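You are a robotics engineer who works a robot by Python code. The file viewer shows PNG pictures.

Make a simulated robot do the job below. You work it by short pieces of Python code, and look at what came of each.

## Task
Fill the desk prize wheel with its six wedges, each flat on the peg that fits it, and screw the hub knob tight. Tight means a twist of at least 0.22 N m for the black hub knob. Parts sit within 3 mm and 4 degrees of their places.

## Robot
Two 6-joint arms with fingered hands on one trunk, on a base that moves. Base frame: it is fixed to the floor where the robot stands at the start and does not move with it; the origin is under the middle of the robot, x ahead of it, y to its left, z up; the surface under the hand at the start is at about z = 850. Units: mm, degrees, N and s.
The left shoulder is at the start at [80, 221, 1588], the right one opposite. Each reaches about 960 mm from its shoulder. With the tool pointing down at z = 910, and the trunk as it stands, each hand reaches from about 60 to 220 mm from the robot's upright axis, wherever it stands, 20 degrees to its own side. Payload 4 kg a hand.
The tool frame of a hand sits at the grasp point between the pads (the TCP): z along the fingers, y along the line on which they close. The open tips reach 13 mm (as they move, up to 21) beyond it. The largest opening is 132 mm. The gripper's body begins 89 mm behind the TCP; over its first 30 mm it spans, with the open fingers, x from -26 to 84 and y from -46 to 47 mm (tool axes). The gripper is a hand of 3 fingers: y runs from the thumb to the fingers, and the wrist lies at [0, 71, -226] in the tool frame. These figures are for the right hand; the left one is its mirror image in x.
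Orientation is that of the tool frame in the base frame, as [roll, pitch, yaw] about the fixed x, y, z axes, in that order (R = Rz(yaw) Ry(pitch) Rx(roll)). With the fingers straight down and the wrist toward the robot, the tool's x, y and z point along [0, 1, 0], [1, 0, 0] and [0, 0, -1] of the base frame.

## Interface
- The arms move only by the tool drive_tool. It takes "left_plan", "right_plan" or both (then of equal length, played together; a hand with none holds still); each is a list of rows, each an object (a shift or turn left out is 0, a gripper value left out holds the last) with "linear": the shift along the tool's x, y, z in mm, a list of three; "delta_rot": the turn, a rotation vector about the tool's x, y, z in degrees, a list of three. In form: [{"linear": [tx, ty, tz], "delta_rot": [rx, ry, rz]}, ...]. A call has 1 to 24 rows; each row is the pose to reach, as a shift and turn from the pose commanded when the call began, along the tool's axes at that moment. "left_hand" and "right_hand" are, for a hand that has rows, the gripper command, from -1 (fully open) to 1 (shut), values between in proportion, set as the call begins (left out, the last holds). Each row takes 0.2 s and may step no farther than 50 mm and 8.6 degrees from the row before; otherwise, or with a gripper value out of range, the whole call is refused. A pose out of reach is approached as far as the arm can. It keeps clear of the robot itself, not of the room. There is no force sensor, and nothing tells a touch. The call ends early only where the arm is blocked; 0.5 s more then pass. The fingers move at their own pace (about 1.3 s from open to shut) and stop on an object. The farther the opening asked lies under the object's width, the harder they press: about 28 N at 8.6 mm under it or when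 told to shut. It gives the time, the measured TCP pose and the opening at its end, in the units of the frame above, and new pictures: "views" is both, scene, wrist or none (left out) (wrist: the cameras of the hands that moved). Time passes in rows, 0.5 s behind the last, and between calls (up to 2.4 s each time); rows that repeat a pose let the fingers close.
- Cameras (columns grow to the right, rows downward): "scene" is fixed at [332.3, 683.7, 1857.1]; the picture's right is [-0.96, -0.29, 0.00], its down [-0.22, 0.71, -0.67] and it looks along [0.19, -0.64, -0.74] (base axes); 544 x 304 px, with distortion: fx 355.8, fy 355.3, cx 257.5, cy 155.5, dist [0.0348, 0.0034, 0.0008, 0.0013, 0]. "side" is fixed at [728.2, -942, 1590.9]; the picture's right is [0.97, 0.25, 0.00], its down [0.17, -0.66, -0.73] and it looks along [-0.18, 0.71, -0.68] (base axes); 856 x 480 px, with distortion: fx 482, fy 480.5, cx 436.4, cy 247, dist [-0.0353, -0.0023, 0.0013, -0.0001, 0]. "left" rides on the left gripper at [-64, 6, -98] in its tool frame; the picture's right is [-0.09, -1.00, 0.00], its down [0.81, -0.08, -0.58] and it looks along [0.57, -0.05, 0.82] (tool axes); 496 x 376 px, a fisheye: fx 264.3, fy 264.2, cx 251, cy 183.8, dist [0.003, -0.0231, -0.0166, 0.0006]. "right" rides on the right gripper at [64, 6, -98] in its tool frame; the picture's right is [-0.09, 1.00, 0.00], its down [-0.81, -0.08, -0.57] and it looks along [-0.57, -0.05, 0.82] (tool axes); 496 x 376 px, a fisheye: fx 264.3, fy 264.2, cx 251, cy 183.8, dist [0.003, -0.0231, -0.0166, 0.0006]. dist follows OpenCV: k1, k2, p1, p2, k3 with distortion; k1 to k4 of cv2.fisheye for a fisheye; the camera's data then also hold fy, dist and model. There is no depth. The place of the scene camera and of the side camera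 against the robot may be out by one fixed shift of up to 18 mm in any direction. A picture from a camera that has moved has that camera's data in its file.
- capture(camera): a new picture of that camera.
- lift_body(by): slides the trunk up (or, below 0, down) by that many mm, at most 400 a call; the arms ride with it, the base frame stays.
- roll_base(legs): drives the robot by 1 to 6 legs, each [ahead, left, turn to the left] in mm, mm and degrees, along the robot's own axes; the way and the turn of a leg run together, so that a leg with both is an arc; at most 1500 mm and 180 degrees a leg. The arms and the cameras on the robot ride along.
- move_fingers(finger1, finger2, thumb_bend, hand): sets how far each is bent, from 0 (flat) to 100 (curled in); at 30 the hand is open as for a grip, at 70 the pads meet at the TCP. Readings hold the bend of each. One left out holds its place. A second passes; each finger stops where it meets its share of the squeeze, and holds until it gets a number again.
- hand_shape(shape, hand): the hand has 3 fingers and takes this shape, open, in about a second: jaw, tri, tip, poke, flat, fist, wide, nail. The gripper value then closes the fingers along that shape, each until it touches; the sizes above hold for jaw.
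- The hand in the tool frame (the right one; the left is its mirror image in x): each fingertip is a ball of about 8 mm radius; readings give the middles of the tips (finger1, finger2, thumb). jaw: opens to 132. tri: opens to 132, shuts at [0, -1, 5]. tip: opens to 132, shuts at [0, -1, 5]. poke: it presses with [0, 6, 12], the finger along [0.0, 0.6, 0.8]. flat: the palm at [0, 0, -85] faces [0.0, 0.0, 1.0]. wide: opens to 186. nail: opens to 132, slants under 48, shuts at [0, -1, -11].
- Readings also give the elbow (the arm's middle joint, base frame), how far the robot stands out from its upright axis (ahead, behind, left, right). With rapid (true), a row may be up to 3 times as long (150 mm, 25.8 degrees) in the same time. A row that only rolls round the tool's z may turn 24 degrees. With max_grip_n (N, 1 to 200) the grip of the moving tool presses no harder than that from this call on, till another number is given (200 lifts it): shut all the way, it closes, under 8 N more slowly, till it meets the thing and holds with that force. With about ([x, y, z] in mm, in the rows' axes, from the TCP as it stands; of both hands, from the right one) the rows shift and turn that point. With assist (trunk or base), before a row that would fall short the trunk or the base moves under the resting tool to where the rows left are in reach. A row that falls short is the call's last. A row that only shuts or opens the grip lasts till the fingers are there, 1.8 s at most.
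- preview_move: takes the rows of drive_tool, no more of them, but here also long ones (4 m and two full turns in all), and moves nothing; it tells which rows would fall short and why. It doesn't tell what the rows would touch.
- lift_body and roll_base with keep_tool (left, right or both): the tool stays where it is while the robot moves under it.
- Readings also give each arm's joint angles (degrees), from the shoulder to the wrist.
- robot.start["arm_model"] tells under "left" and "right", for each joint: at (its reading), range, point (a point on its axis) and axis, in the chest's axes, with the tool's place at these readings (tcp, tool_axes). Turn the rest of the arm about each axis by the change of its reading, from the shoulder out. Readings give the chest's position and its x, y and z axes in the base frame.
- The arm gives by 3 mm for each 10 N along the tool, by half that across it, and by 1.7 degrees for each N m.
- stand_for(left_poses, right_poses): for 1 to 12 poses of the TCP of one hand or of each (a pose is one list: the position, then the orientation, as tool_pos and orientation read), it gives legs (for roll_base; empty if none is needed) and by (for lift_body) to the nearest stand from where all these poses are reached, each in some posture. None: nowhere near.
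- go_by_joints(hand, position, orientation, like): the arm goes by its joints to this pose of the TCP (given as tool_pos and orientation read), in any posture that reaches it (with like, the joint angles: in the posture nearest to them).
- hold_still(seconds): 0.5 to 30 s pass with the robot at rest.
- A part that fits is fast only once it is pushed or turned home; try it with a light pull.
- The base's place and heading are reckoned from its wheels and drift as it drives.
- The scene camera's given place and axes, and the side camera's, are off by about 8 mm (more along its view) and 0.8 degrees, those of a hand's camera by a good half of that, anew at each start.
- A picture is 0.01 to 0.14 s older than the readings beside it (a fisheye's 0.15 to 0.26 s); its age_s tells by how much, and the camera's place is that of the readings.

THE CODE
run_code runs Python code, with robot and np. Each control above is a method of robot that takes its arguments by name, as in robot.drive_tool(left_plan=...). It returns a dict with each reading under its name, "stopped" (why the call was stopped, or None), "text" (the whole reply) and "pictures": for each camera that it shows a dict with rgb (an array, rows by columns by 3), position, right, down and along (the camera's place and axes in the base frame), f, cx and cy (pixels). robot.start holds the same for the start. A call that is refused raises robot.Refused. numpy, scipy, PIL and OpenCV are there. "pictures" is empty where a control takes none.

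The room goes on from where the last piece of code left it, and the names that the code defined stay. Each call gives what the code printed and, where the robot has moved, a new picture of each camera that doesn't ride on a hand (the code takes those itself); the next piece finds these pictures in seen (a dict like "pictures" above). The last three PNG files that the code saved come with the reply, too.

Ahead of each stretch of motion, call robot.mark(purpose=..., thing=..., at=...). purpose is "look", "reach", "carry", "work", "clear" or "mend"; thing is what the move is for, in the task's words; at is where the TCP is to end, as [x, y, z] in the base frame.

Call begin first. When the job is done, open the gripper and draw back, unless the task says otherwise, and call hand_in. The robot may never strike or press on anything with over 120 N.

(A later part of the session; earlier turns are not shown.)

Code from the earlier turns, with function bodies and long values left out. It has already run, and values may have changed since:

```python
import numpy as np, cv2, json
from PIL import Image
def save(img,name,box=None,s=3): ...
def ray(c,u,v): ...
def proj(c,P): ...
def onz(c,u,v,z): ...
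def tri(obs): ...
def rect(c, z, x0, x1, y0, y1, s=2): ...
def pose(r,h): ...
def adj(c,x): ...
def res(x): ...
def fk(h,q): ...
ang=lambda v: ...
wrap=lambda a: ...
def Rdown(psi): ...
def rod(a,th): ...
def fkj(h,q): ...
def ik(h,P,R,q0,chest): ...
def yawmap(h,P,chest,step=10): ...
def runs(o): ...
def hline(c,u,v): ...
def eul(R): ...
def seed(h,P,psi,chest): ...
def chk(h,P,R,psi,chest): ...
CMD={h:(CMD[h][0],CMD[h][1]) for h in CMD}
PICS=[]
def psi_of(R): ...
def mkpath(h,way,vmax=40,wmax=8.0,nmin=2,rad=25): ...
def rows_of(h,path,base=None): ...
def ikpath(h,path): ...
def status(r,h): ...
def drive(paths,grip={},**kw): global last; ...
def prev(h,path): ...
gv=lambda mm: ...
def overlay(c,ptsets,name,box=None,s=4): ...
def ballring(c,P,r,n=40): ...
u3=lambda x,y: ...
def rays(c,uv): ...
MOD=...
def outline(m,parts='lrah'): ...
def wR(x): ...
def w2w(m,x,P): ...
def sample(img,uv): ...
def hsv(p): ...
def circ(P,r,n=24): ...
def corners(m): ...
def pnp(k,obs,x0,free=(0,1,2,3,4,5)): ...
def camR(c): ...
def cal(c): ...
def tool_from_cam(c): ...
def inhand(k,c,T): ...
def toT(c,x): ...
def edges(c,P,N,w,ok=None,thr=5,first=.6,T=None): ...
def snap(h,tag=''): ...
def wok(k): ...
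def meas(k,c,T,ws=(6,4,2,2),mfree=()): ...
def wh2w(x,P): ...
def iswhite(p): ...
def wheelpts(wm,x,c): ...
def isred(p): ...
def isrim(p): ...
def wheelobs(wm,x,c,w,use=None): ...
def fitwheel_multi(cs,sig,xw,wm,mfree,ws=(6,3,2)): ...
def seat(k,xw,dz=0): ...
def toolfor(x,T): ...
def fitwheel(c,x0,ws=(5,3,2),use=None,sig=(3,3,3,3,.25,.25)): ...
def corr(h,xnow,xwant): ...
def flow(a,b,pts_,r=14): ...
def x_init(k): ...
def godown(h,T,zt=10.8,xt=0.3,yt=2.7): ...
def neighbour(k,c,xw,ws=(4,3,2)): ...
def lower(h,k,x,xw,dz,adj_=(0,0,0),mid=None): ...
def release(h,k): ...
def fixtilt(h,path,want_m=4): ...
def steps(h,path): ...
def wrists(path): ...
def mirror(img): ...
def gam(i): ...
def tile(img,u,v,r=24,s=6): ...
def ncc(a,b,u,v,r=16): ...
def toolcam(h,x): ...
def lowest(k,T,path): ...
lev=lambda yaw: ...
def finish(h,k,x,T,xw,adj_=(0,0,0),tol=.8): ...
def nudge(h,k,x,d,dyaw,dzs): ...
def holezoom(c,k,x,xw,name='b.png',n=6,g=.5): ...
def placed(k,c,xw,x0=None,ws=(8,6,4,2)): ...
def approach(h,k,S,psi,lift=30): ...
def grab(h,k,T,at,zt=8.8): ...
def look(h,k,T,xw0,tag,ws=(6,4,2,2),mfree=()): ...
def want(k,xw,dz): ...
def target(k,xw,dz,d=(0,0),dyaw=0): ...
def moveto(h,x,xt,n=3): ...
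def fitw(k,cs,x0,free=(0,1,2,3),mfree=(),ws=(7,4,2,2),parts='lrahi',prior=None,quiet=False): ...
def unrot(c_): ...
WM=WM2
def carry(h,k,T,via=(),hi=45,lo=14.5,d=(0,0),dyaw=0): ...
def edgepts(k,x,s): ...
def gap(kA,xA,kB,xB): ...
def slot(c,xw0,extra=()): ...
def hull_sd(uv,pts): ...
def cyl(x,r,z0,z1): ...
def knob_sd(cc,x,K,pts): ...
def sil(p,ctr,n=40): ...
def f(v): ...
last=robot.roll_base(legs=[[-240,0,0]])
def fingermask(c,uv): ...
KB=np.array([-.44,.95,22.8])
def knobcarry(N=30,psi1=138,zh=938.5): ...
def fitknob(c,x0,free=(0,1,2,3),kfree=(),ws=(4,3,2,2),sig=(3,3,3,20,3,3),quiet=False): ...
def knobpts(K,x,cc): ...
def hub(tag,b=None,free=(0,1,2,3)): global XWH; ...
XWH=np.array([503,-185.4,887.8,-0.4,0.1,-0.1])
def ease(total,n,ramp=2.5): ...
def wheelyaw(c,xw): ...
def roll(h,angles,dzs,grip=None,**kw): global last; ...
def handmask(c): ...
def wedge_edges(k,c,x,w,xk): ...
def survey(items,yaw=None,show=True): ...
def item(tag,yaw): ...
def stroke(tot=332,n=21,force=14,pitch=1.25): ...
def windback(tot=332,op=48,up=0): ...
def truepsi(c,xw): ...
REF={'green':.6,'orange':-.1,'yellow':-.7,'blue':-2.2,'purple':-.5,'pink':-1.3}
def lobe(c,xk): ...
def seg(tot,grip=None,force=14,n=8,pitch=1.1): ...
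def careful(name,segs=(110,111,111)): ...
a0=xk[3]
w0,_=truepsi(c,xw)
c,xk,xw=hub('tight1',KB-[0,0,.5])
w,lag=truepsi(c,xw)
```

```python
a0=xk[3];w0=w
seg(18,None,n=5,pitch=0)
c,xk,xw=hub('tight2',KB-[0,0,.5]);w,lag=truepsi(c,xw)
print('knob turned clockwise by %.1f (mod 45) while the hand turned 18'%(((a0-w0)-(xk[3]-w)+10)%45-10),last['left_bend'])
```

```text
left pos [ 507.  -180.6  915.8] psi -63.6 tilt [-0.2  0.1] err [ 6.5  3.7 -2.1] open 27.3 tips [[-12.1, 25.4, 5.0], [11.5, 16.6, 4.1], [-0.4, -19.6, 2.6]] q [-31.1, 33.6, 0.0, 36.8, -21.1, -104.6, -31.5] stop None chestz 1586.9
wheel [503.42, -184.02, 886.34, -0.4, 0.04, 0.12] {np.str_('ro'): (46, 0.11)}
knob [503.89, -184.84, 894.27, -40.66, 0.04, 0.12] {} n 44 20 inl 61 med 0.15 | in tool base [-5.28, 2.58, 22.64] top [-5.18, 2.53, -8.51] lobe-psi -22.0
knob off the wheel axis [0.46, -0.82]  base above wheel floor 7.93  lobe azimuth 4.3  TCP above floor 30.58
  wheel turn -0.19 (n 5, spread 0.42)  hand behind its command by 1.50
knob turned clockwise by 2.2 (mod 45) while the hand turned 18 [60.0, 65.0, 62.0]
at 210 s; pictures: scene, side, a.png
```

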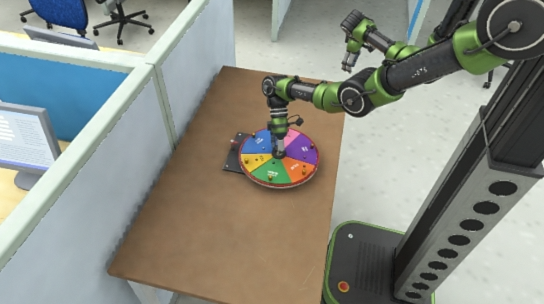

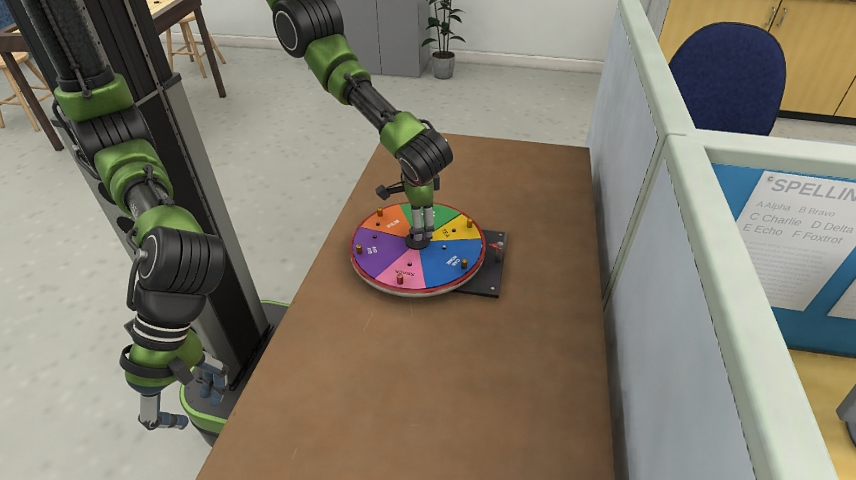

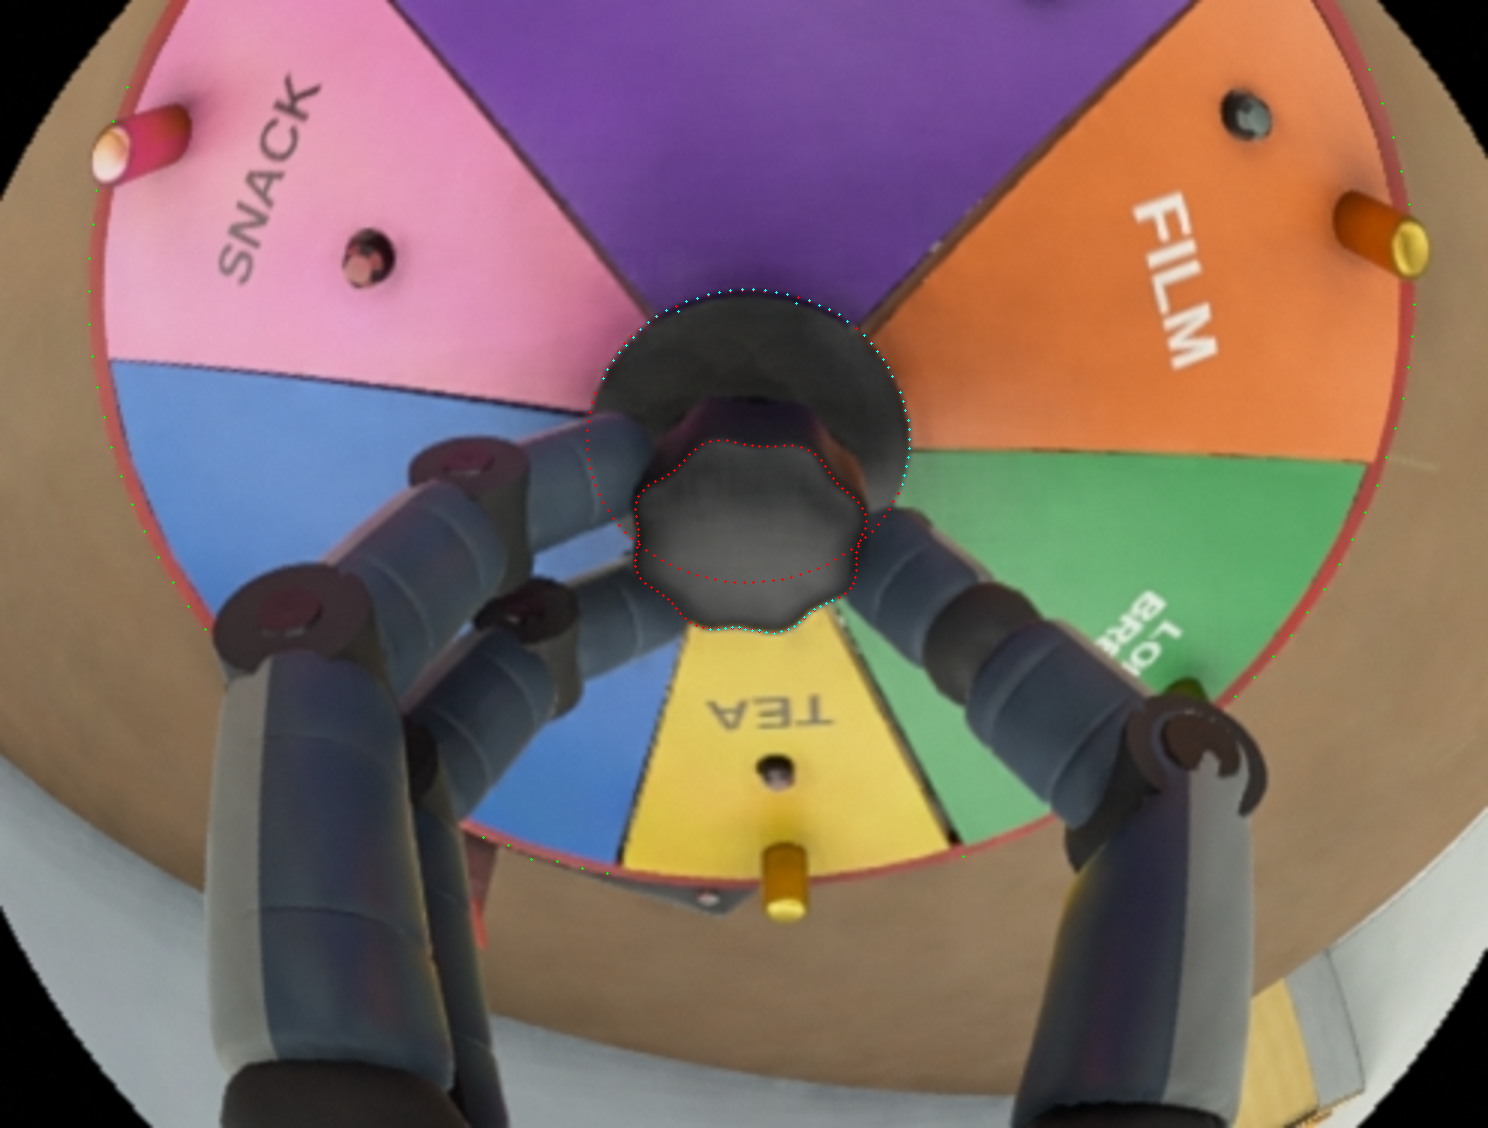

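```python
a0=xk[3];w0=w
p,R=CMD['left'];end=np.array([400,-70,1020.])
robot.mark(purpose='clear',thing='black hub knob',at=end.tolist())
drive({'left':[(p,R),(p+[0,0,2],R)]},{'left':gv(56)})
c,xk,xw=hub('released',KB+[0,0,1.5]);w,lag=truepsi(c,xw)
print('knob moved on release by %.1f'%(((a0-w0)-(xk[3]-w)+22.5)%45-22.5))
path=mkpath('left',[(p+[0,0,32],Rdown(-76),18),(end,Rdown(-122))],vmax=30,wmax=7.5)
o=ikpath('left',path);print(len(path),o[:,-2].max(),o[:,-1].min(),[P.round(0).tolist() for P,_ in path])
```

```text
left pos [ 501.5 -184.7  919.9] psi -64.9 tilt [-0.1  0. ] err [ 1.  -0.4  0. ] open 55.8 tips [[-12.0, 35.8, 6.3], [12.6, 36.0, 5.2], [0.0, -36.3, 3.5]] q [-31.4, 32.7, 0.0, 38.5, -21.4, -105.2, -32.6] stop None chestz 1587.4
wheel [503.25, -185.16, 887.03, -0.4, 0.06, 0.04] {np.str_('ro'): (49, 0.1)}
knob [503.51, -185.75, 895.29, -39.65, 0.06, 0.04] {} n 59 48 inl 102 med 0.16 | in tool base [1.24, 2.18, 23.87] top [1.23, 2.18, -7.28] lobe-psi -19.7
knob off the wheel axis [0.25, -0.58]  base above wheel floor 8.27  lobe azimuth 5.3  TCP above floor 32.14
  wheel turn 0.54 (n 5, spread 0.33)  hand behind its command by -0.46
knob moved on release by -0.3
10 0.2572344357259589 4.907615156822473 [[501.0, -184.0, 925.0], [500.0, -184.0, 940.0], [494.0, -176.0, 954.0], [479.0, -160.0, 965.0], [463.0, -142.0, 976.0], [449.0, -125.0, 986.0], [433.0, -108.0, 997.0], [418.0, -90.0, 1008.0], [405.0, -75.0, 1017.0], [400.0, -70.0, 1020.0]]
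at 211 s; pictures: scene, side, a.png
```

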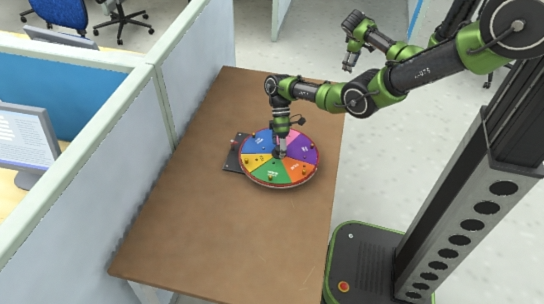

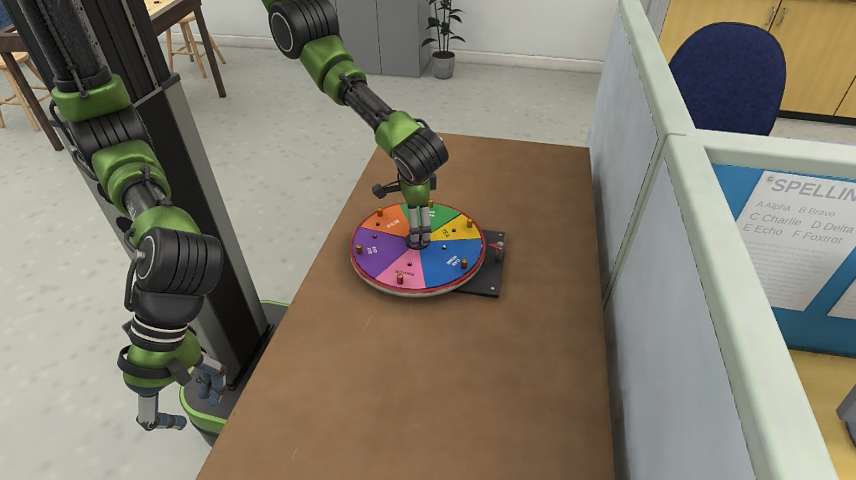

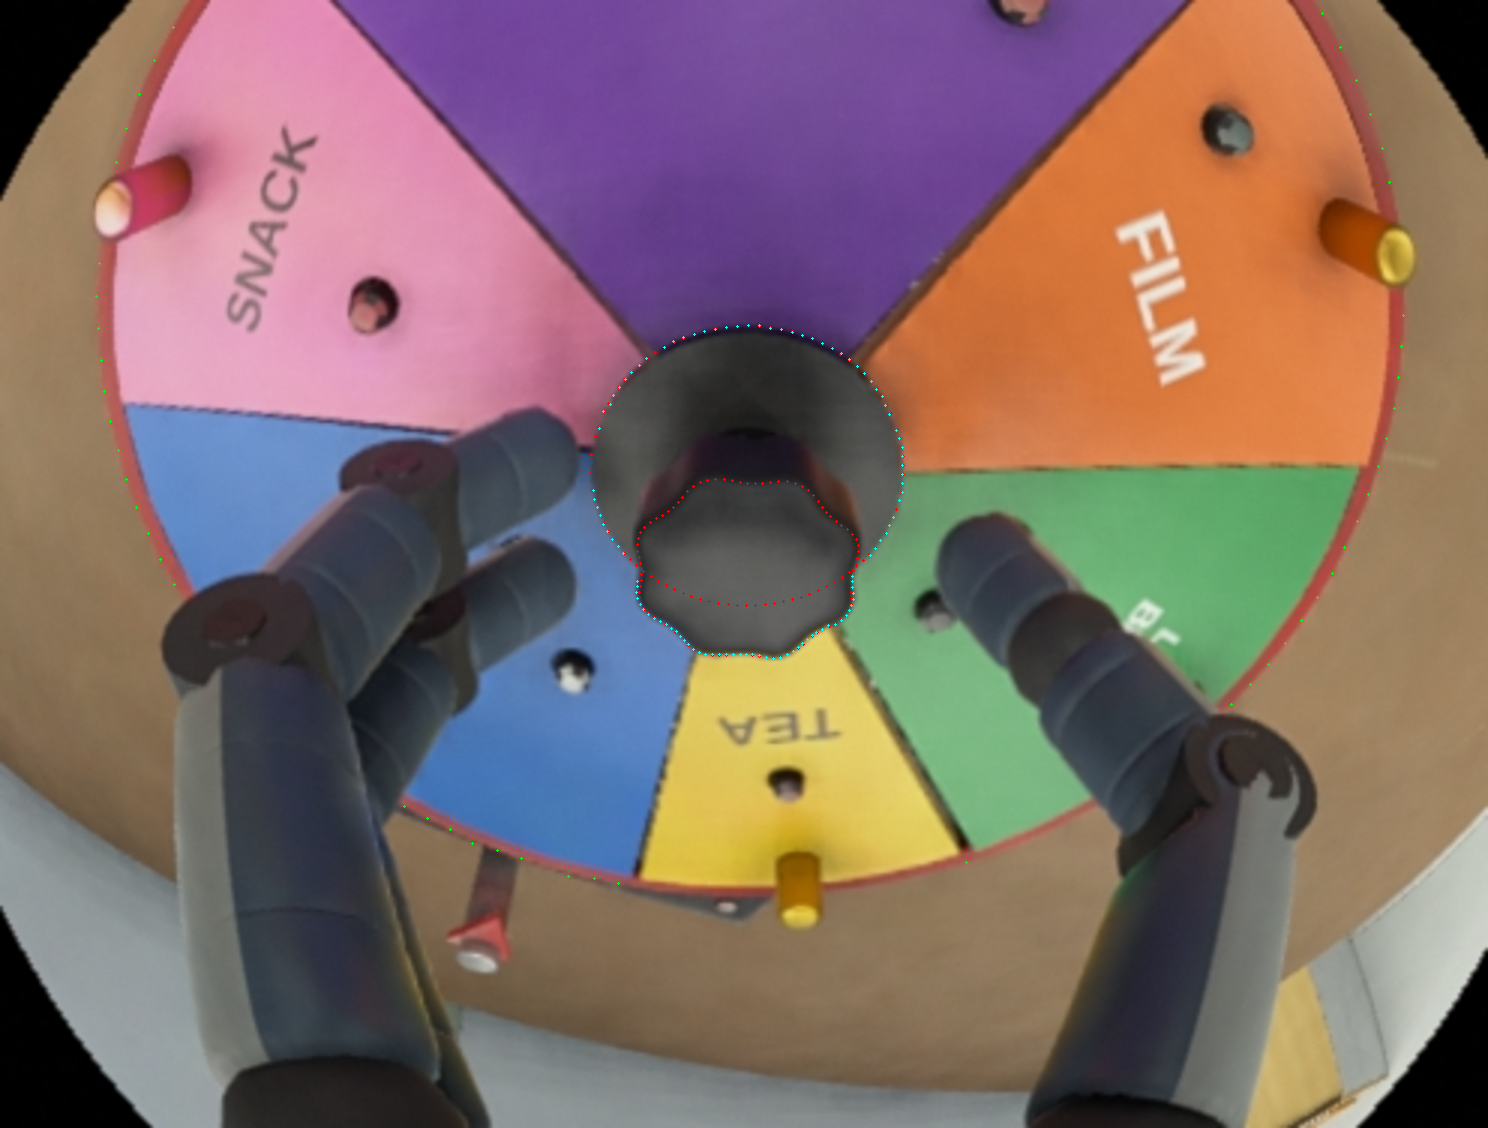

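```python
drive({'left':path+[path[-1]]})
c=snap('left','final');cc=cal(c)
xwF,_=fitwheel(c,XWH,sig=(4,4,3,.01,1,1),use=['ro']);xwF[3]=-0.8
def handmask(c):
    m=np.zeros((376,496),np.uint8)
    for poly in([(196,134),(196,205),(160,232),(140,272),(166,376),(50,376),(50,200),(110,170),(112,146),(150,144),(178,132)],
                [(308,172),(335,166),(380,225),(395,236),(425,236),(442,262),(425,376),(338,376),(368,290),(368,268),(344,245),(332,222),(308,196)]):
        cv2.fillPoly(m,[np.array(poly,np.int32)],1)
    return cv2.dilate(m,np.ones((7,7),np.uint8))>0
itF=(c,np.r_[xwF[:2],xwF[2]+8,0,0,0],xwF)
cr=[q for q in PICS if q['tag']=='released'][0];xwr=xw.copy();xwr[3]=-0.6;itR=(cr,xk,xwr)
for it in(itR,itF): survey([it]);print()
tiles=[]
for c_,_,xw_ in(itR,itF):
    row=[]
    for k in MOD:
        pg=wh2w(xw_,[WM[k+'x'],WM[k+'y'],WM['hp']])[0];u,v=proj(cal(c_),pg[None])[0].round().astype(int)
        row.append(overlay(cal(c_),[circ(pg,3.8)],None,(u-14,v-14,u+14,v+14),9))
    tiles.append(np.hstack(row))
Image.fromarray(np.vstack(tiles)).save('b.png')
sd=robot.capture(camera='side')['pictures']['side'];save(sd['rgb'],'c.png',(335,180,525,315),7)
```

```text
left pos [ 401.3  -71.  1019.2] psi -121.7 tilt [-0.2 -0.3] err [ 1.3 -1.  -0.8] open 55.6 tips [[-12.0, 35.8, 6.3], [12.6, 36.0, 5.2], [0.0, -36.3, 3.5]] q [-29.2, -5.7, 0.0, 107.9, -40.1, -97.7, -99.7] stop None chestz 1586.8
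wheel [499.52, -183.55, 885.18, -0.4, 0.31, -0.26] {np.str_('ro'): (25, 0.08)}
green   n  71 med 0.14  radial -0.58  yaw  1.58  lateral: apex -1.23 hole  0.13 centroid  1.19 stud  2.25
orange  n  83 med 0.10  radial -0.22  yaw  1.52  lateral: apex -1.92 hole  0.85 centroid  0.45 stud  1.42
yellow  n  78 med 0.06  radial -0.70  yaw  0.35  lateral: apex -1.76 hole -1.23 centroid -1.21 stud -1.00
blue    n  22 med 0.12  radial  3.76  yaw -1.01  lateral: apex  2.23 hole  1.20 centroid  0.74 stud  0.01
purple  n  62 med 0.13  radial  0.64  yaw  0.10  lateral: apex  0.33 hole  0.48 centroid  0.48 stud  0.55
pink    n  71 med 0.10  radial  1.16  yaw -0.47  lateral: apex  0.33 hole -0.27 centroid -0.41 stud -0.70

green   n  90 med 0.09  radial  0.06  yaw  1.43  lateral: apex -0.38 hole  0.86 centroid  1.81 stud  2.77
orange  n  39 med 0.09  radial  0.20  yaw  1.43  lateral: apex -2.14 hole  0.46 centroid  0.09 stud  1.00
yellow  n  88 med 0.07  radial -0.27  yaw  0.41  lateral: apex -0.91 hole -0.29 centroid -0.27 stud -0.02
blue    n  37 med 0.13  radial  4.23  yaw  1.14  lateral: apex -2.48 hole -1.30 centroid -0.79 stud  0.04
purple  n  10 med 0.05  radial 63.81  yaw  1.20  lateral: apex -51.05 hole -49.25 centroid -49.24 stud -48.40
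pink    n   0 med nan  radial -156.36  yaw  0.17  lateral: apex -66.70 hole -66.48 centroid -66.43 stud -66.33
at 214 s; pictures: scene, side, a.png, b.png, c.png
```

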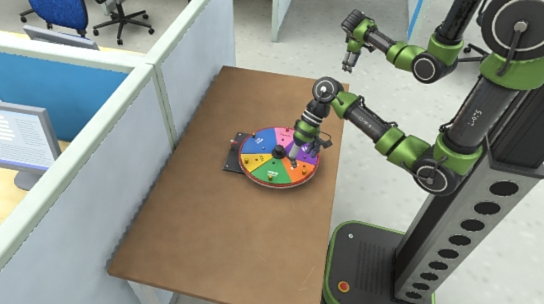

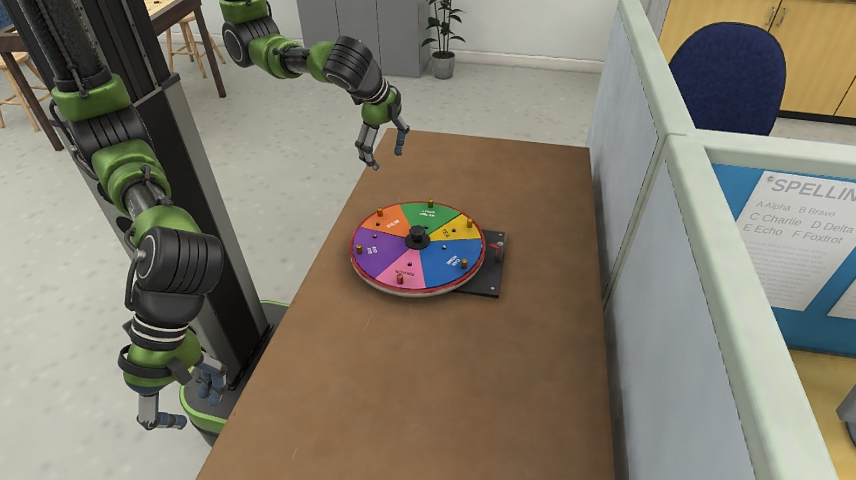

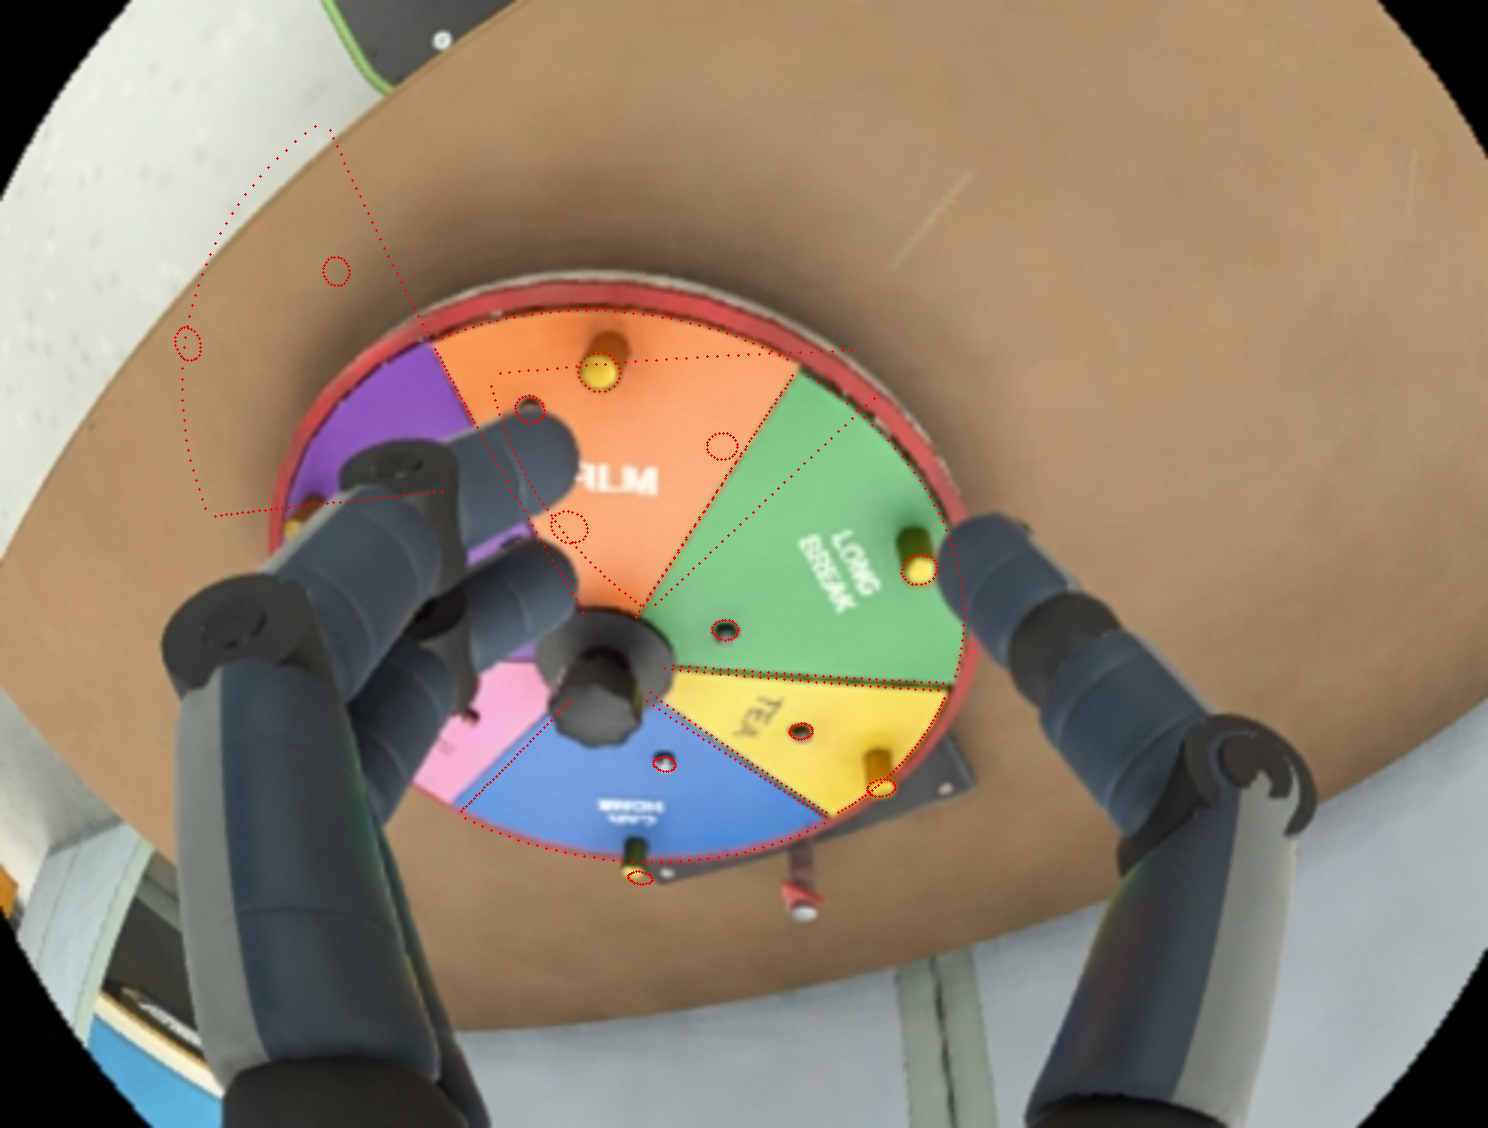

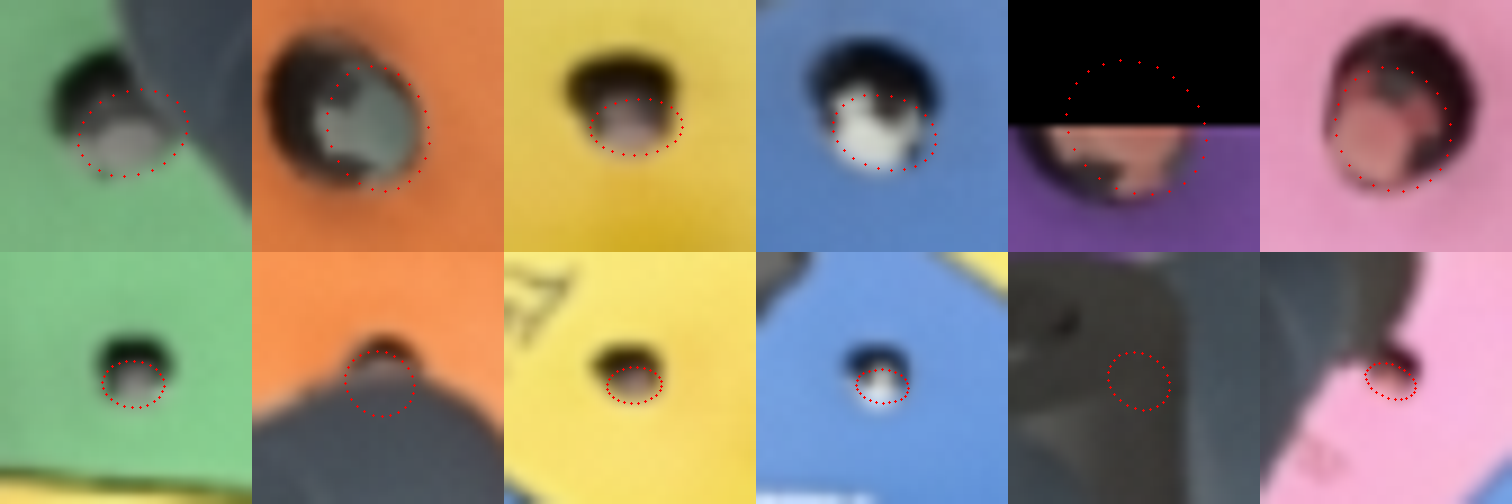

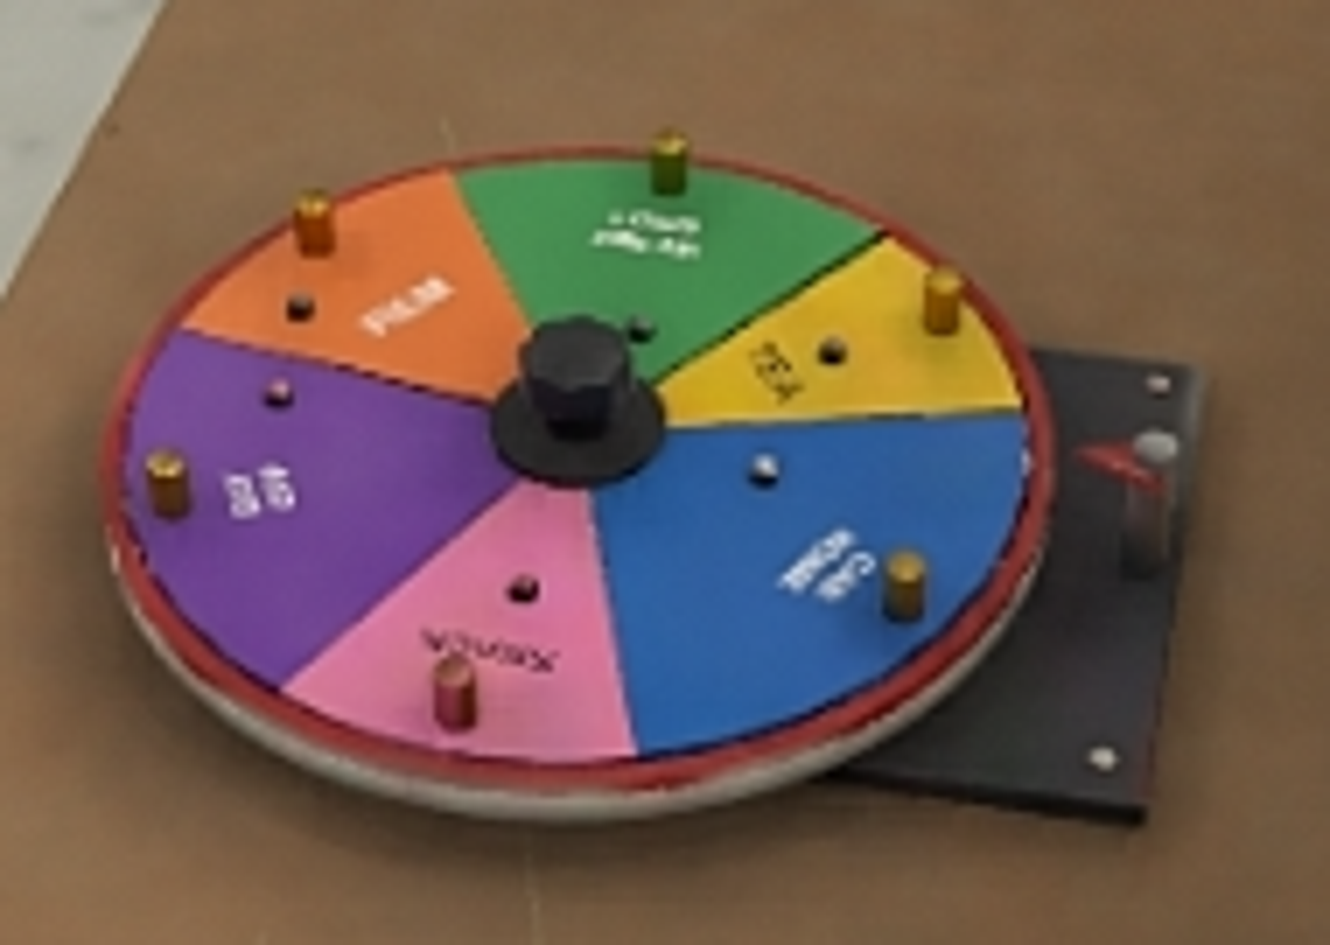

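```python
_wok=wok
def wok(k):
    if k=='blue': return lambda a,b:(a[2]>a[0]+35 and a[2]>a[1]+10) and np.abs(a-b).max()>30
    return _wok(k)
its=[]
for t in('turn5_1','tight1','tight2','released'):
    c_=[q for q in PICS if q['tag']==t][0];pt,Rt=tool_from_cam(c_);xw_,_=fitwheel(c_,XWH,sig=(4,4,3,.01,1,1),use=['ro'])
    w_,_=truepsi(c_,xw_);xw_[3]=-0.4+w_-0.45
    its.append((c_,np.r_[xw_[:2],xw_[2]+8,0,0,0],xw_))
def handmask(c):
    m=np.zeros((376,496),np.uint8)
    polys=([(228,136),(228,160),(212,180),(230,208),(190,226),(188,240),(152,275),(166,376),(60,376),(66,200),(110,180),(134,160),(134,144),(182,144),(205,135)],
           [(284,172),(305,166),(350,200),(388,230),(410,230),(428,255),(418,376),(338,376),(354,290),(356,274),(322,240),(308,222),(282,198)]) if c['tag']!='released' else \
          ([(196,134),(196,205),(160,232),(140,272),(166,376),(50,376),(50,200),(110,170),(112,146),(150,144),(178,132)],
           [(308,172),(335,166),(380,225),(395,236),(425,236),(442,262),(425,376),(338,376),(368,290),(368,268),(344,245),(332,222),(308,196)])
    for poly in polys: cv2.fillPoly(m,[np.array(poly,np.int32)],1)
    return cv2.dilate(m,np.ones((7,7),np.uint8))>0
survey(its[::-1])
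```

```text
wheel [502.55, -185.36, 885.27, -0.4, -0.05, 0.19] {np.str_('ro'): (38, 0.09)}
  wheel turn -0.39 (n 6, spread 0.31)  hand behind its command by 0.94
wheel [502.88, -184.25, 886.64, -0.4, 0.26, -0.06] {np.str_('ro'): (41, 0.11)}
  wheel turn -0.76 (n 6, spread 0.39)  hand behind its command by 2.08
wheel [503.42, -184.02, 886.34, -0.4, 0.04, 0.12] {np.str_('ro'): (46, 0.11)}
  wheel turn -0.22 (n 6, spread 0.39)  hand behind its command by 1.52
wheel [503.25, -185.16, 887.03, -0.4, 0.06, 0.04] {np.str_('ro'): (49, 0.1)}
  wheel turn 0.61 (n 6, spread 0.31)  hand behind its command by -0.53
green   n 235 med 0.14  radial -0.73  yaw  1.25  lateral: apex -1.35 hole -0.27 centroid  0.56 stud  1.40
orange  n 302 med 0.14  radial -0.31  yaw  1.06  lateral: apex -1.79 hole  0.15 centroid -0.13 stud  0.55
yellow  n 238 med 0.12  radial -0.83  yaw  0.24  lateral: apex -2.10 hole -1.73 centroid -1.72 stud -1.57
blue    n 188 med 0.13  radial  0.47  yaw -1.47  lateral: apex -0.43 hole -1.94 centroid -2.60 stud -3.68
purple  n 258 med 0.43  radial  0.51  yaw -0.05  lateral: apex  0.29 hole  0.20 centroid  0.20 stud  0.17
pink    n 290 med 0.29  radial  1.20  yaw -0.57  lateral: apex  0.29 hole -0.45 centroid -0.62 stud -0.98
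at 214 s; pictures: a.png
```

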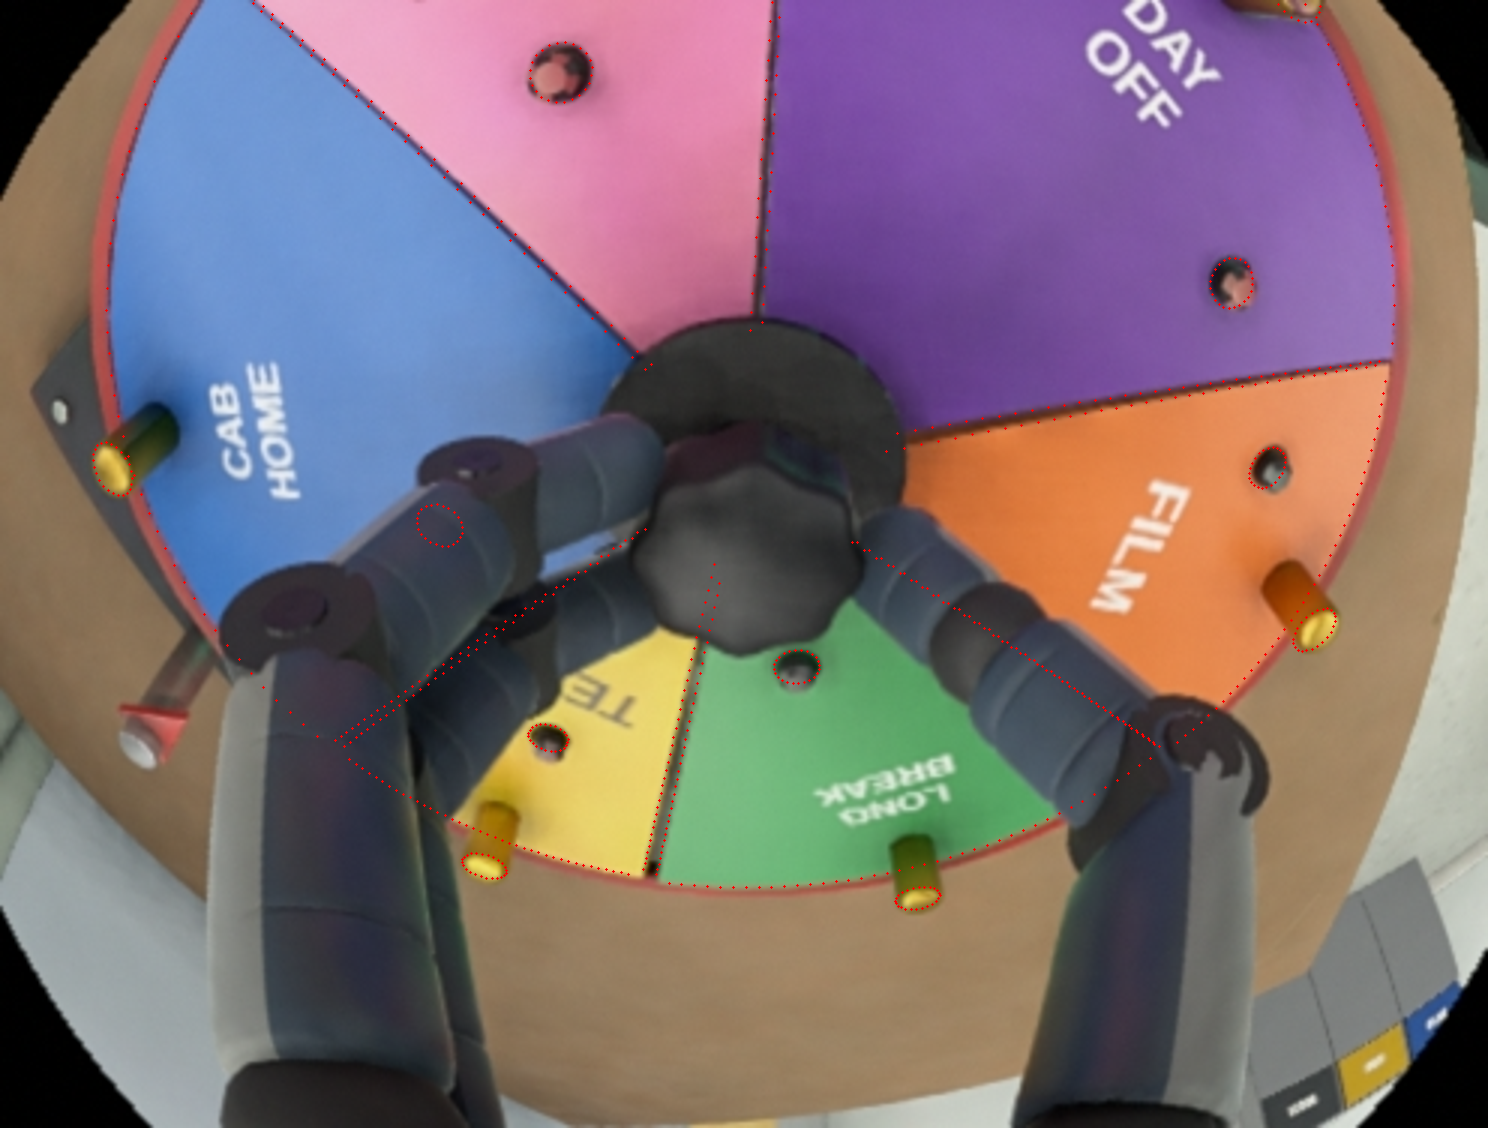

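Request:
hand_in()

```text
Handed in.
```

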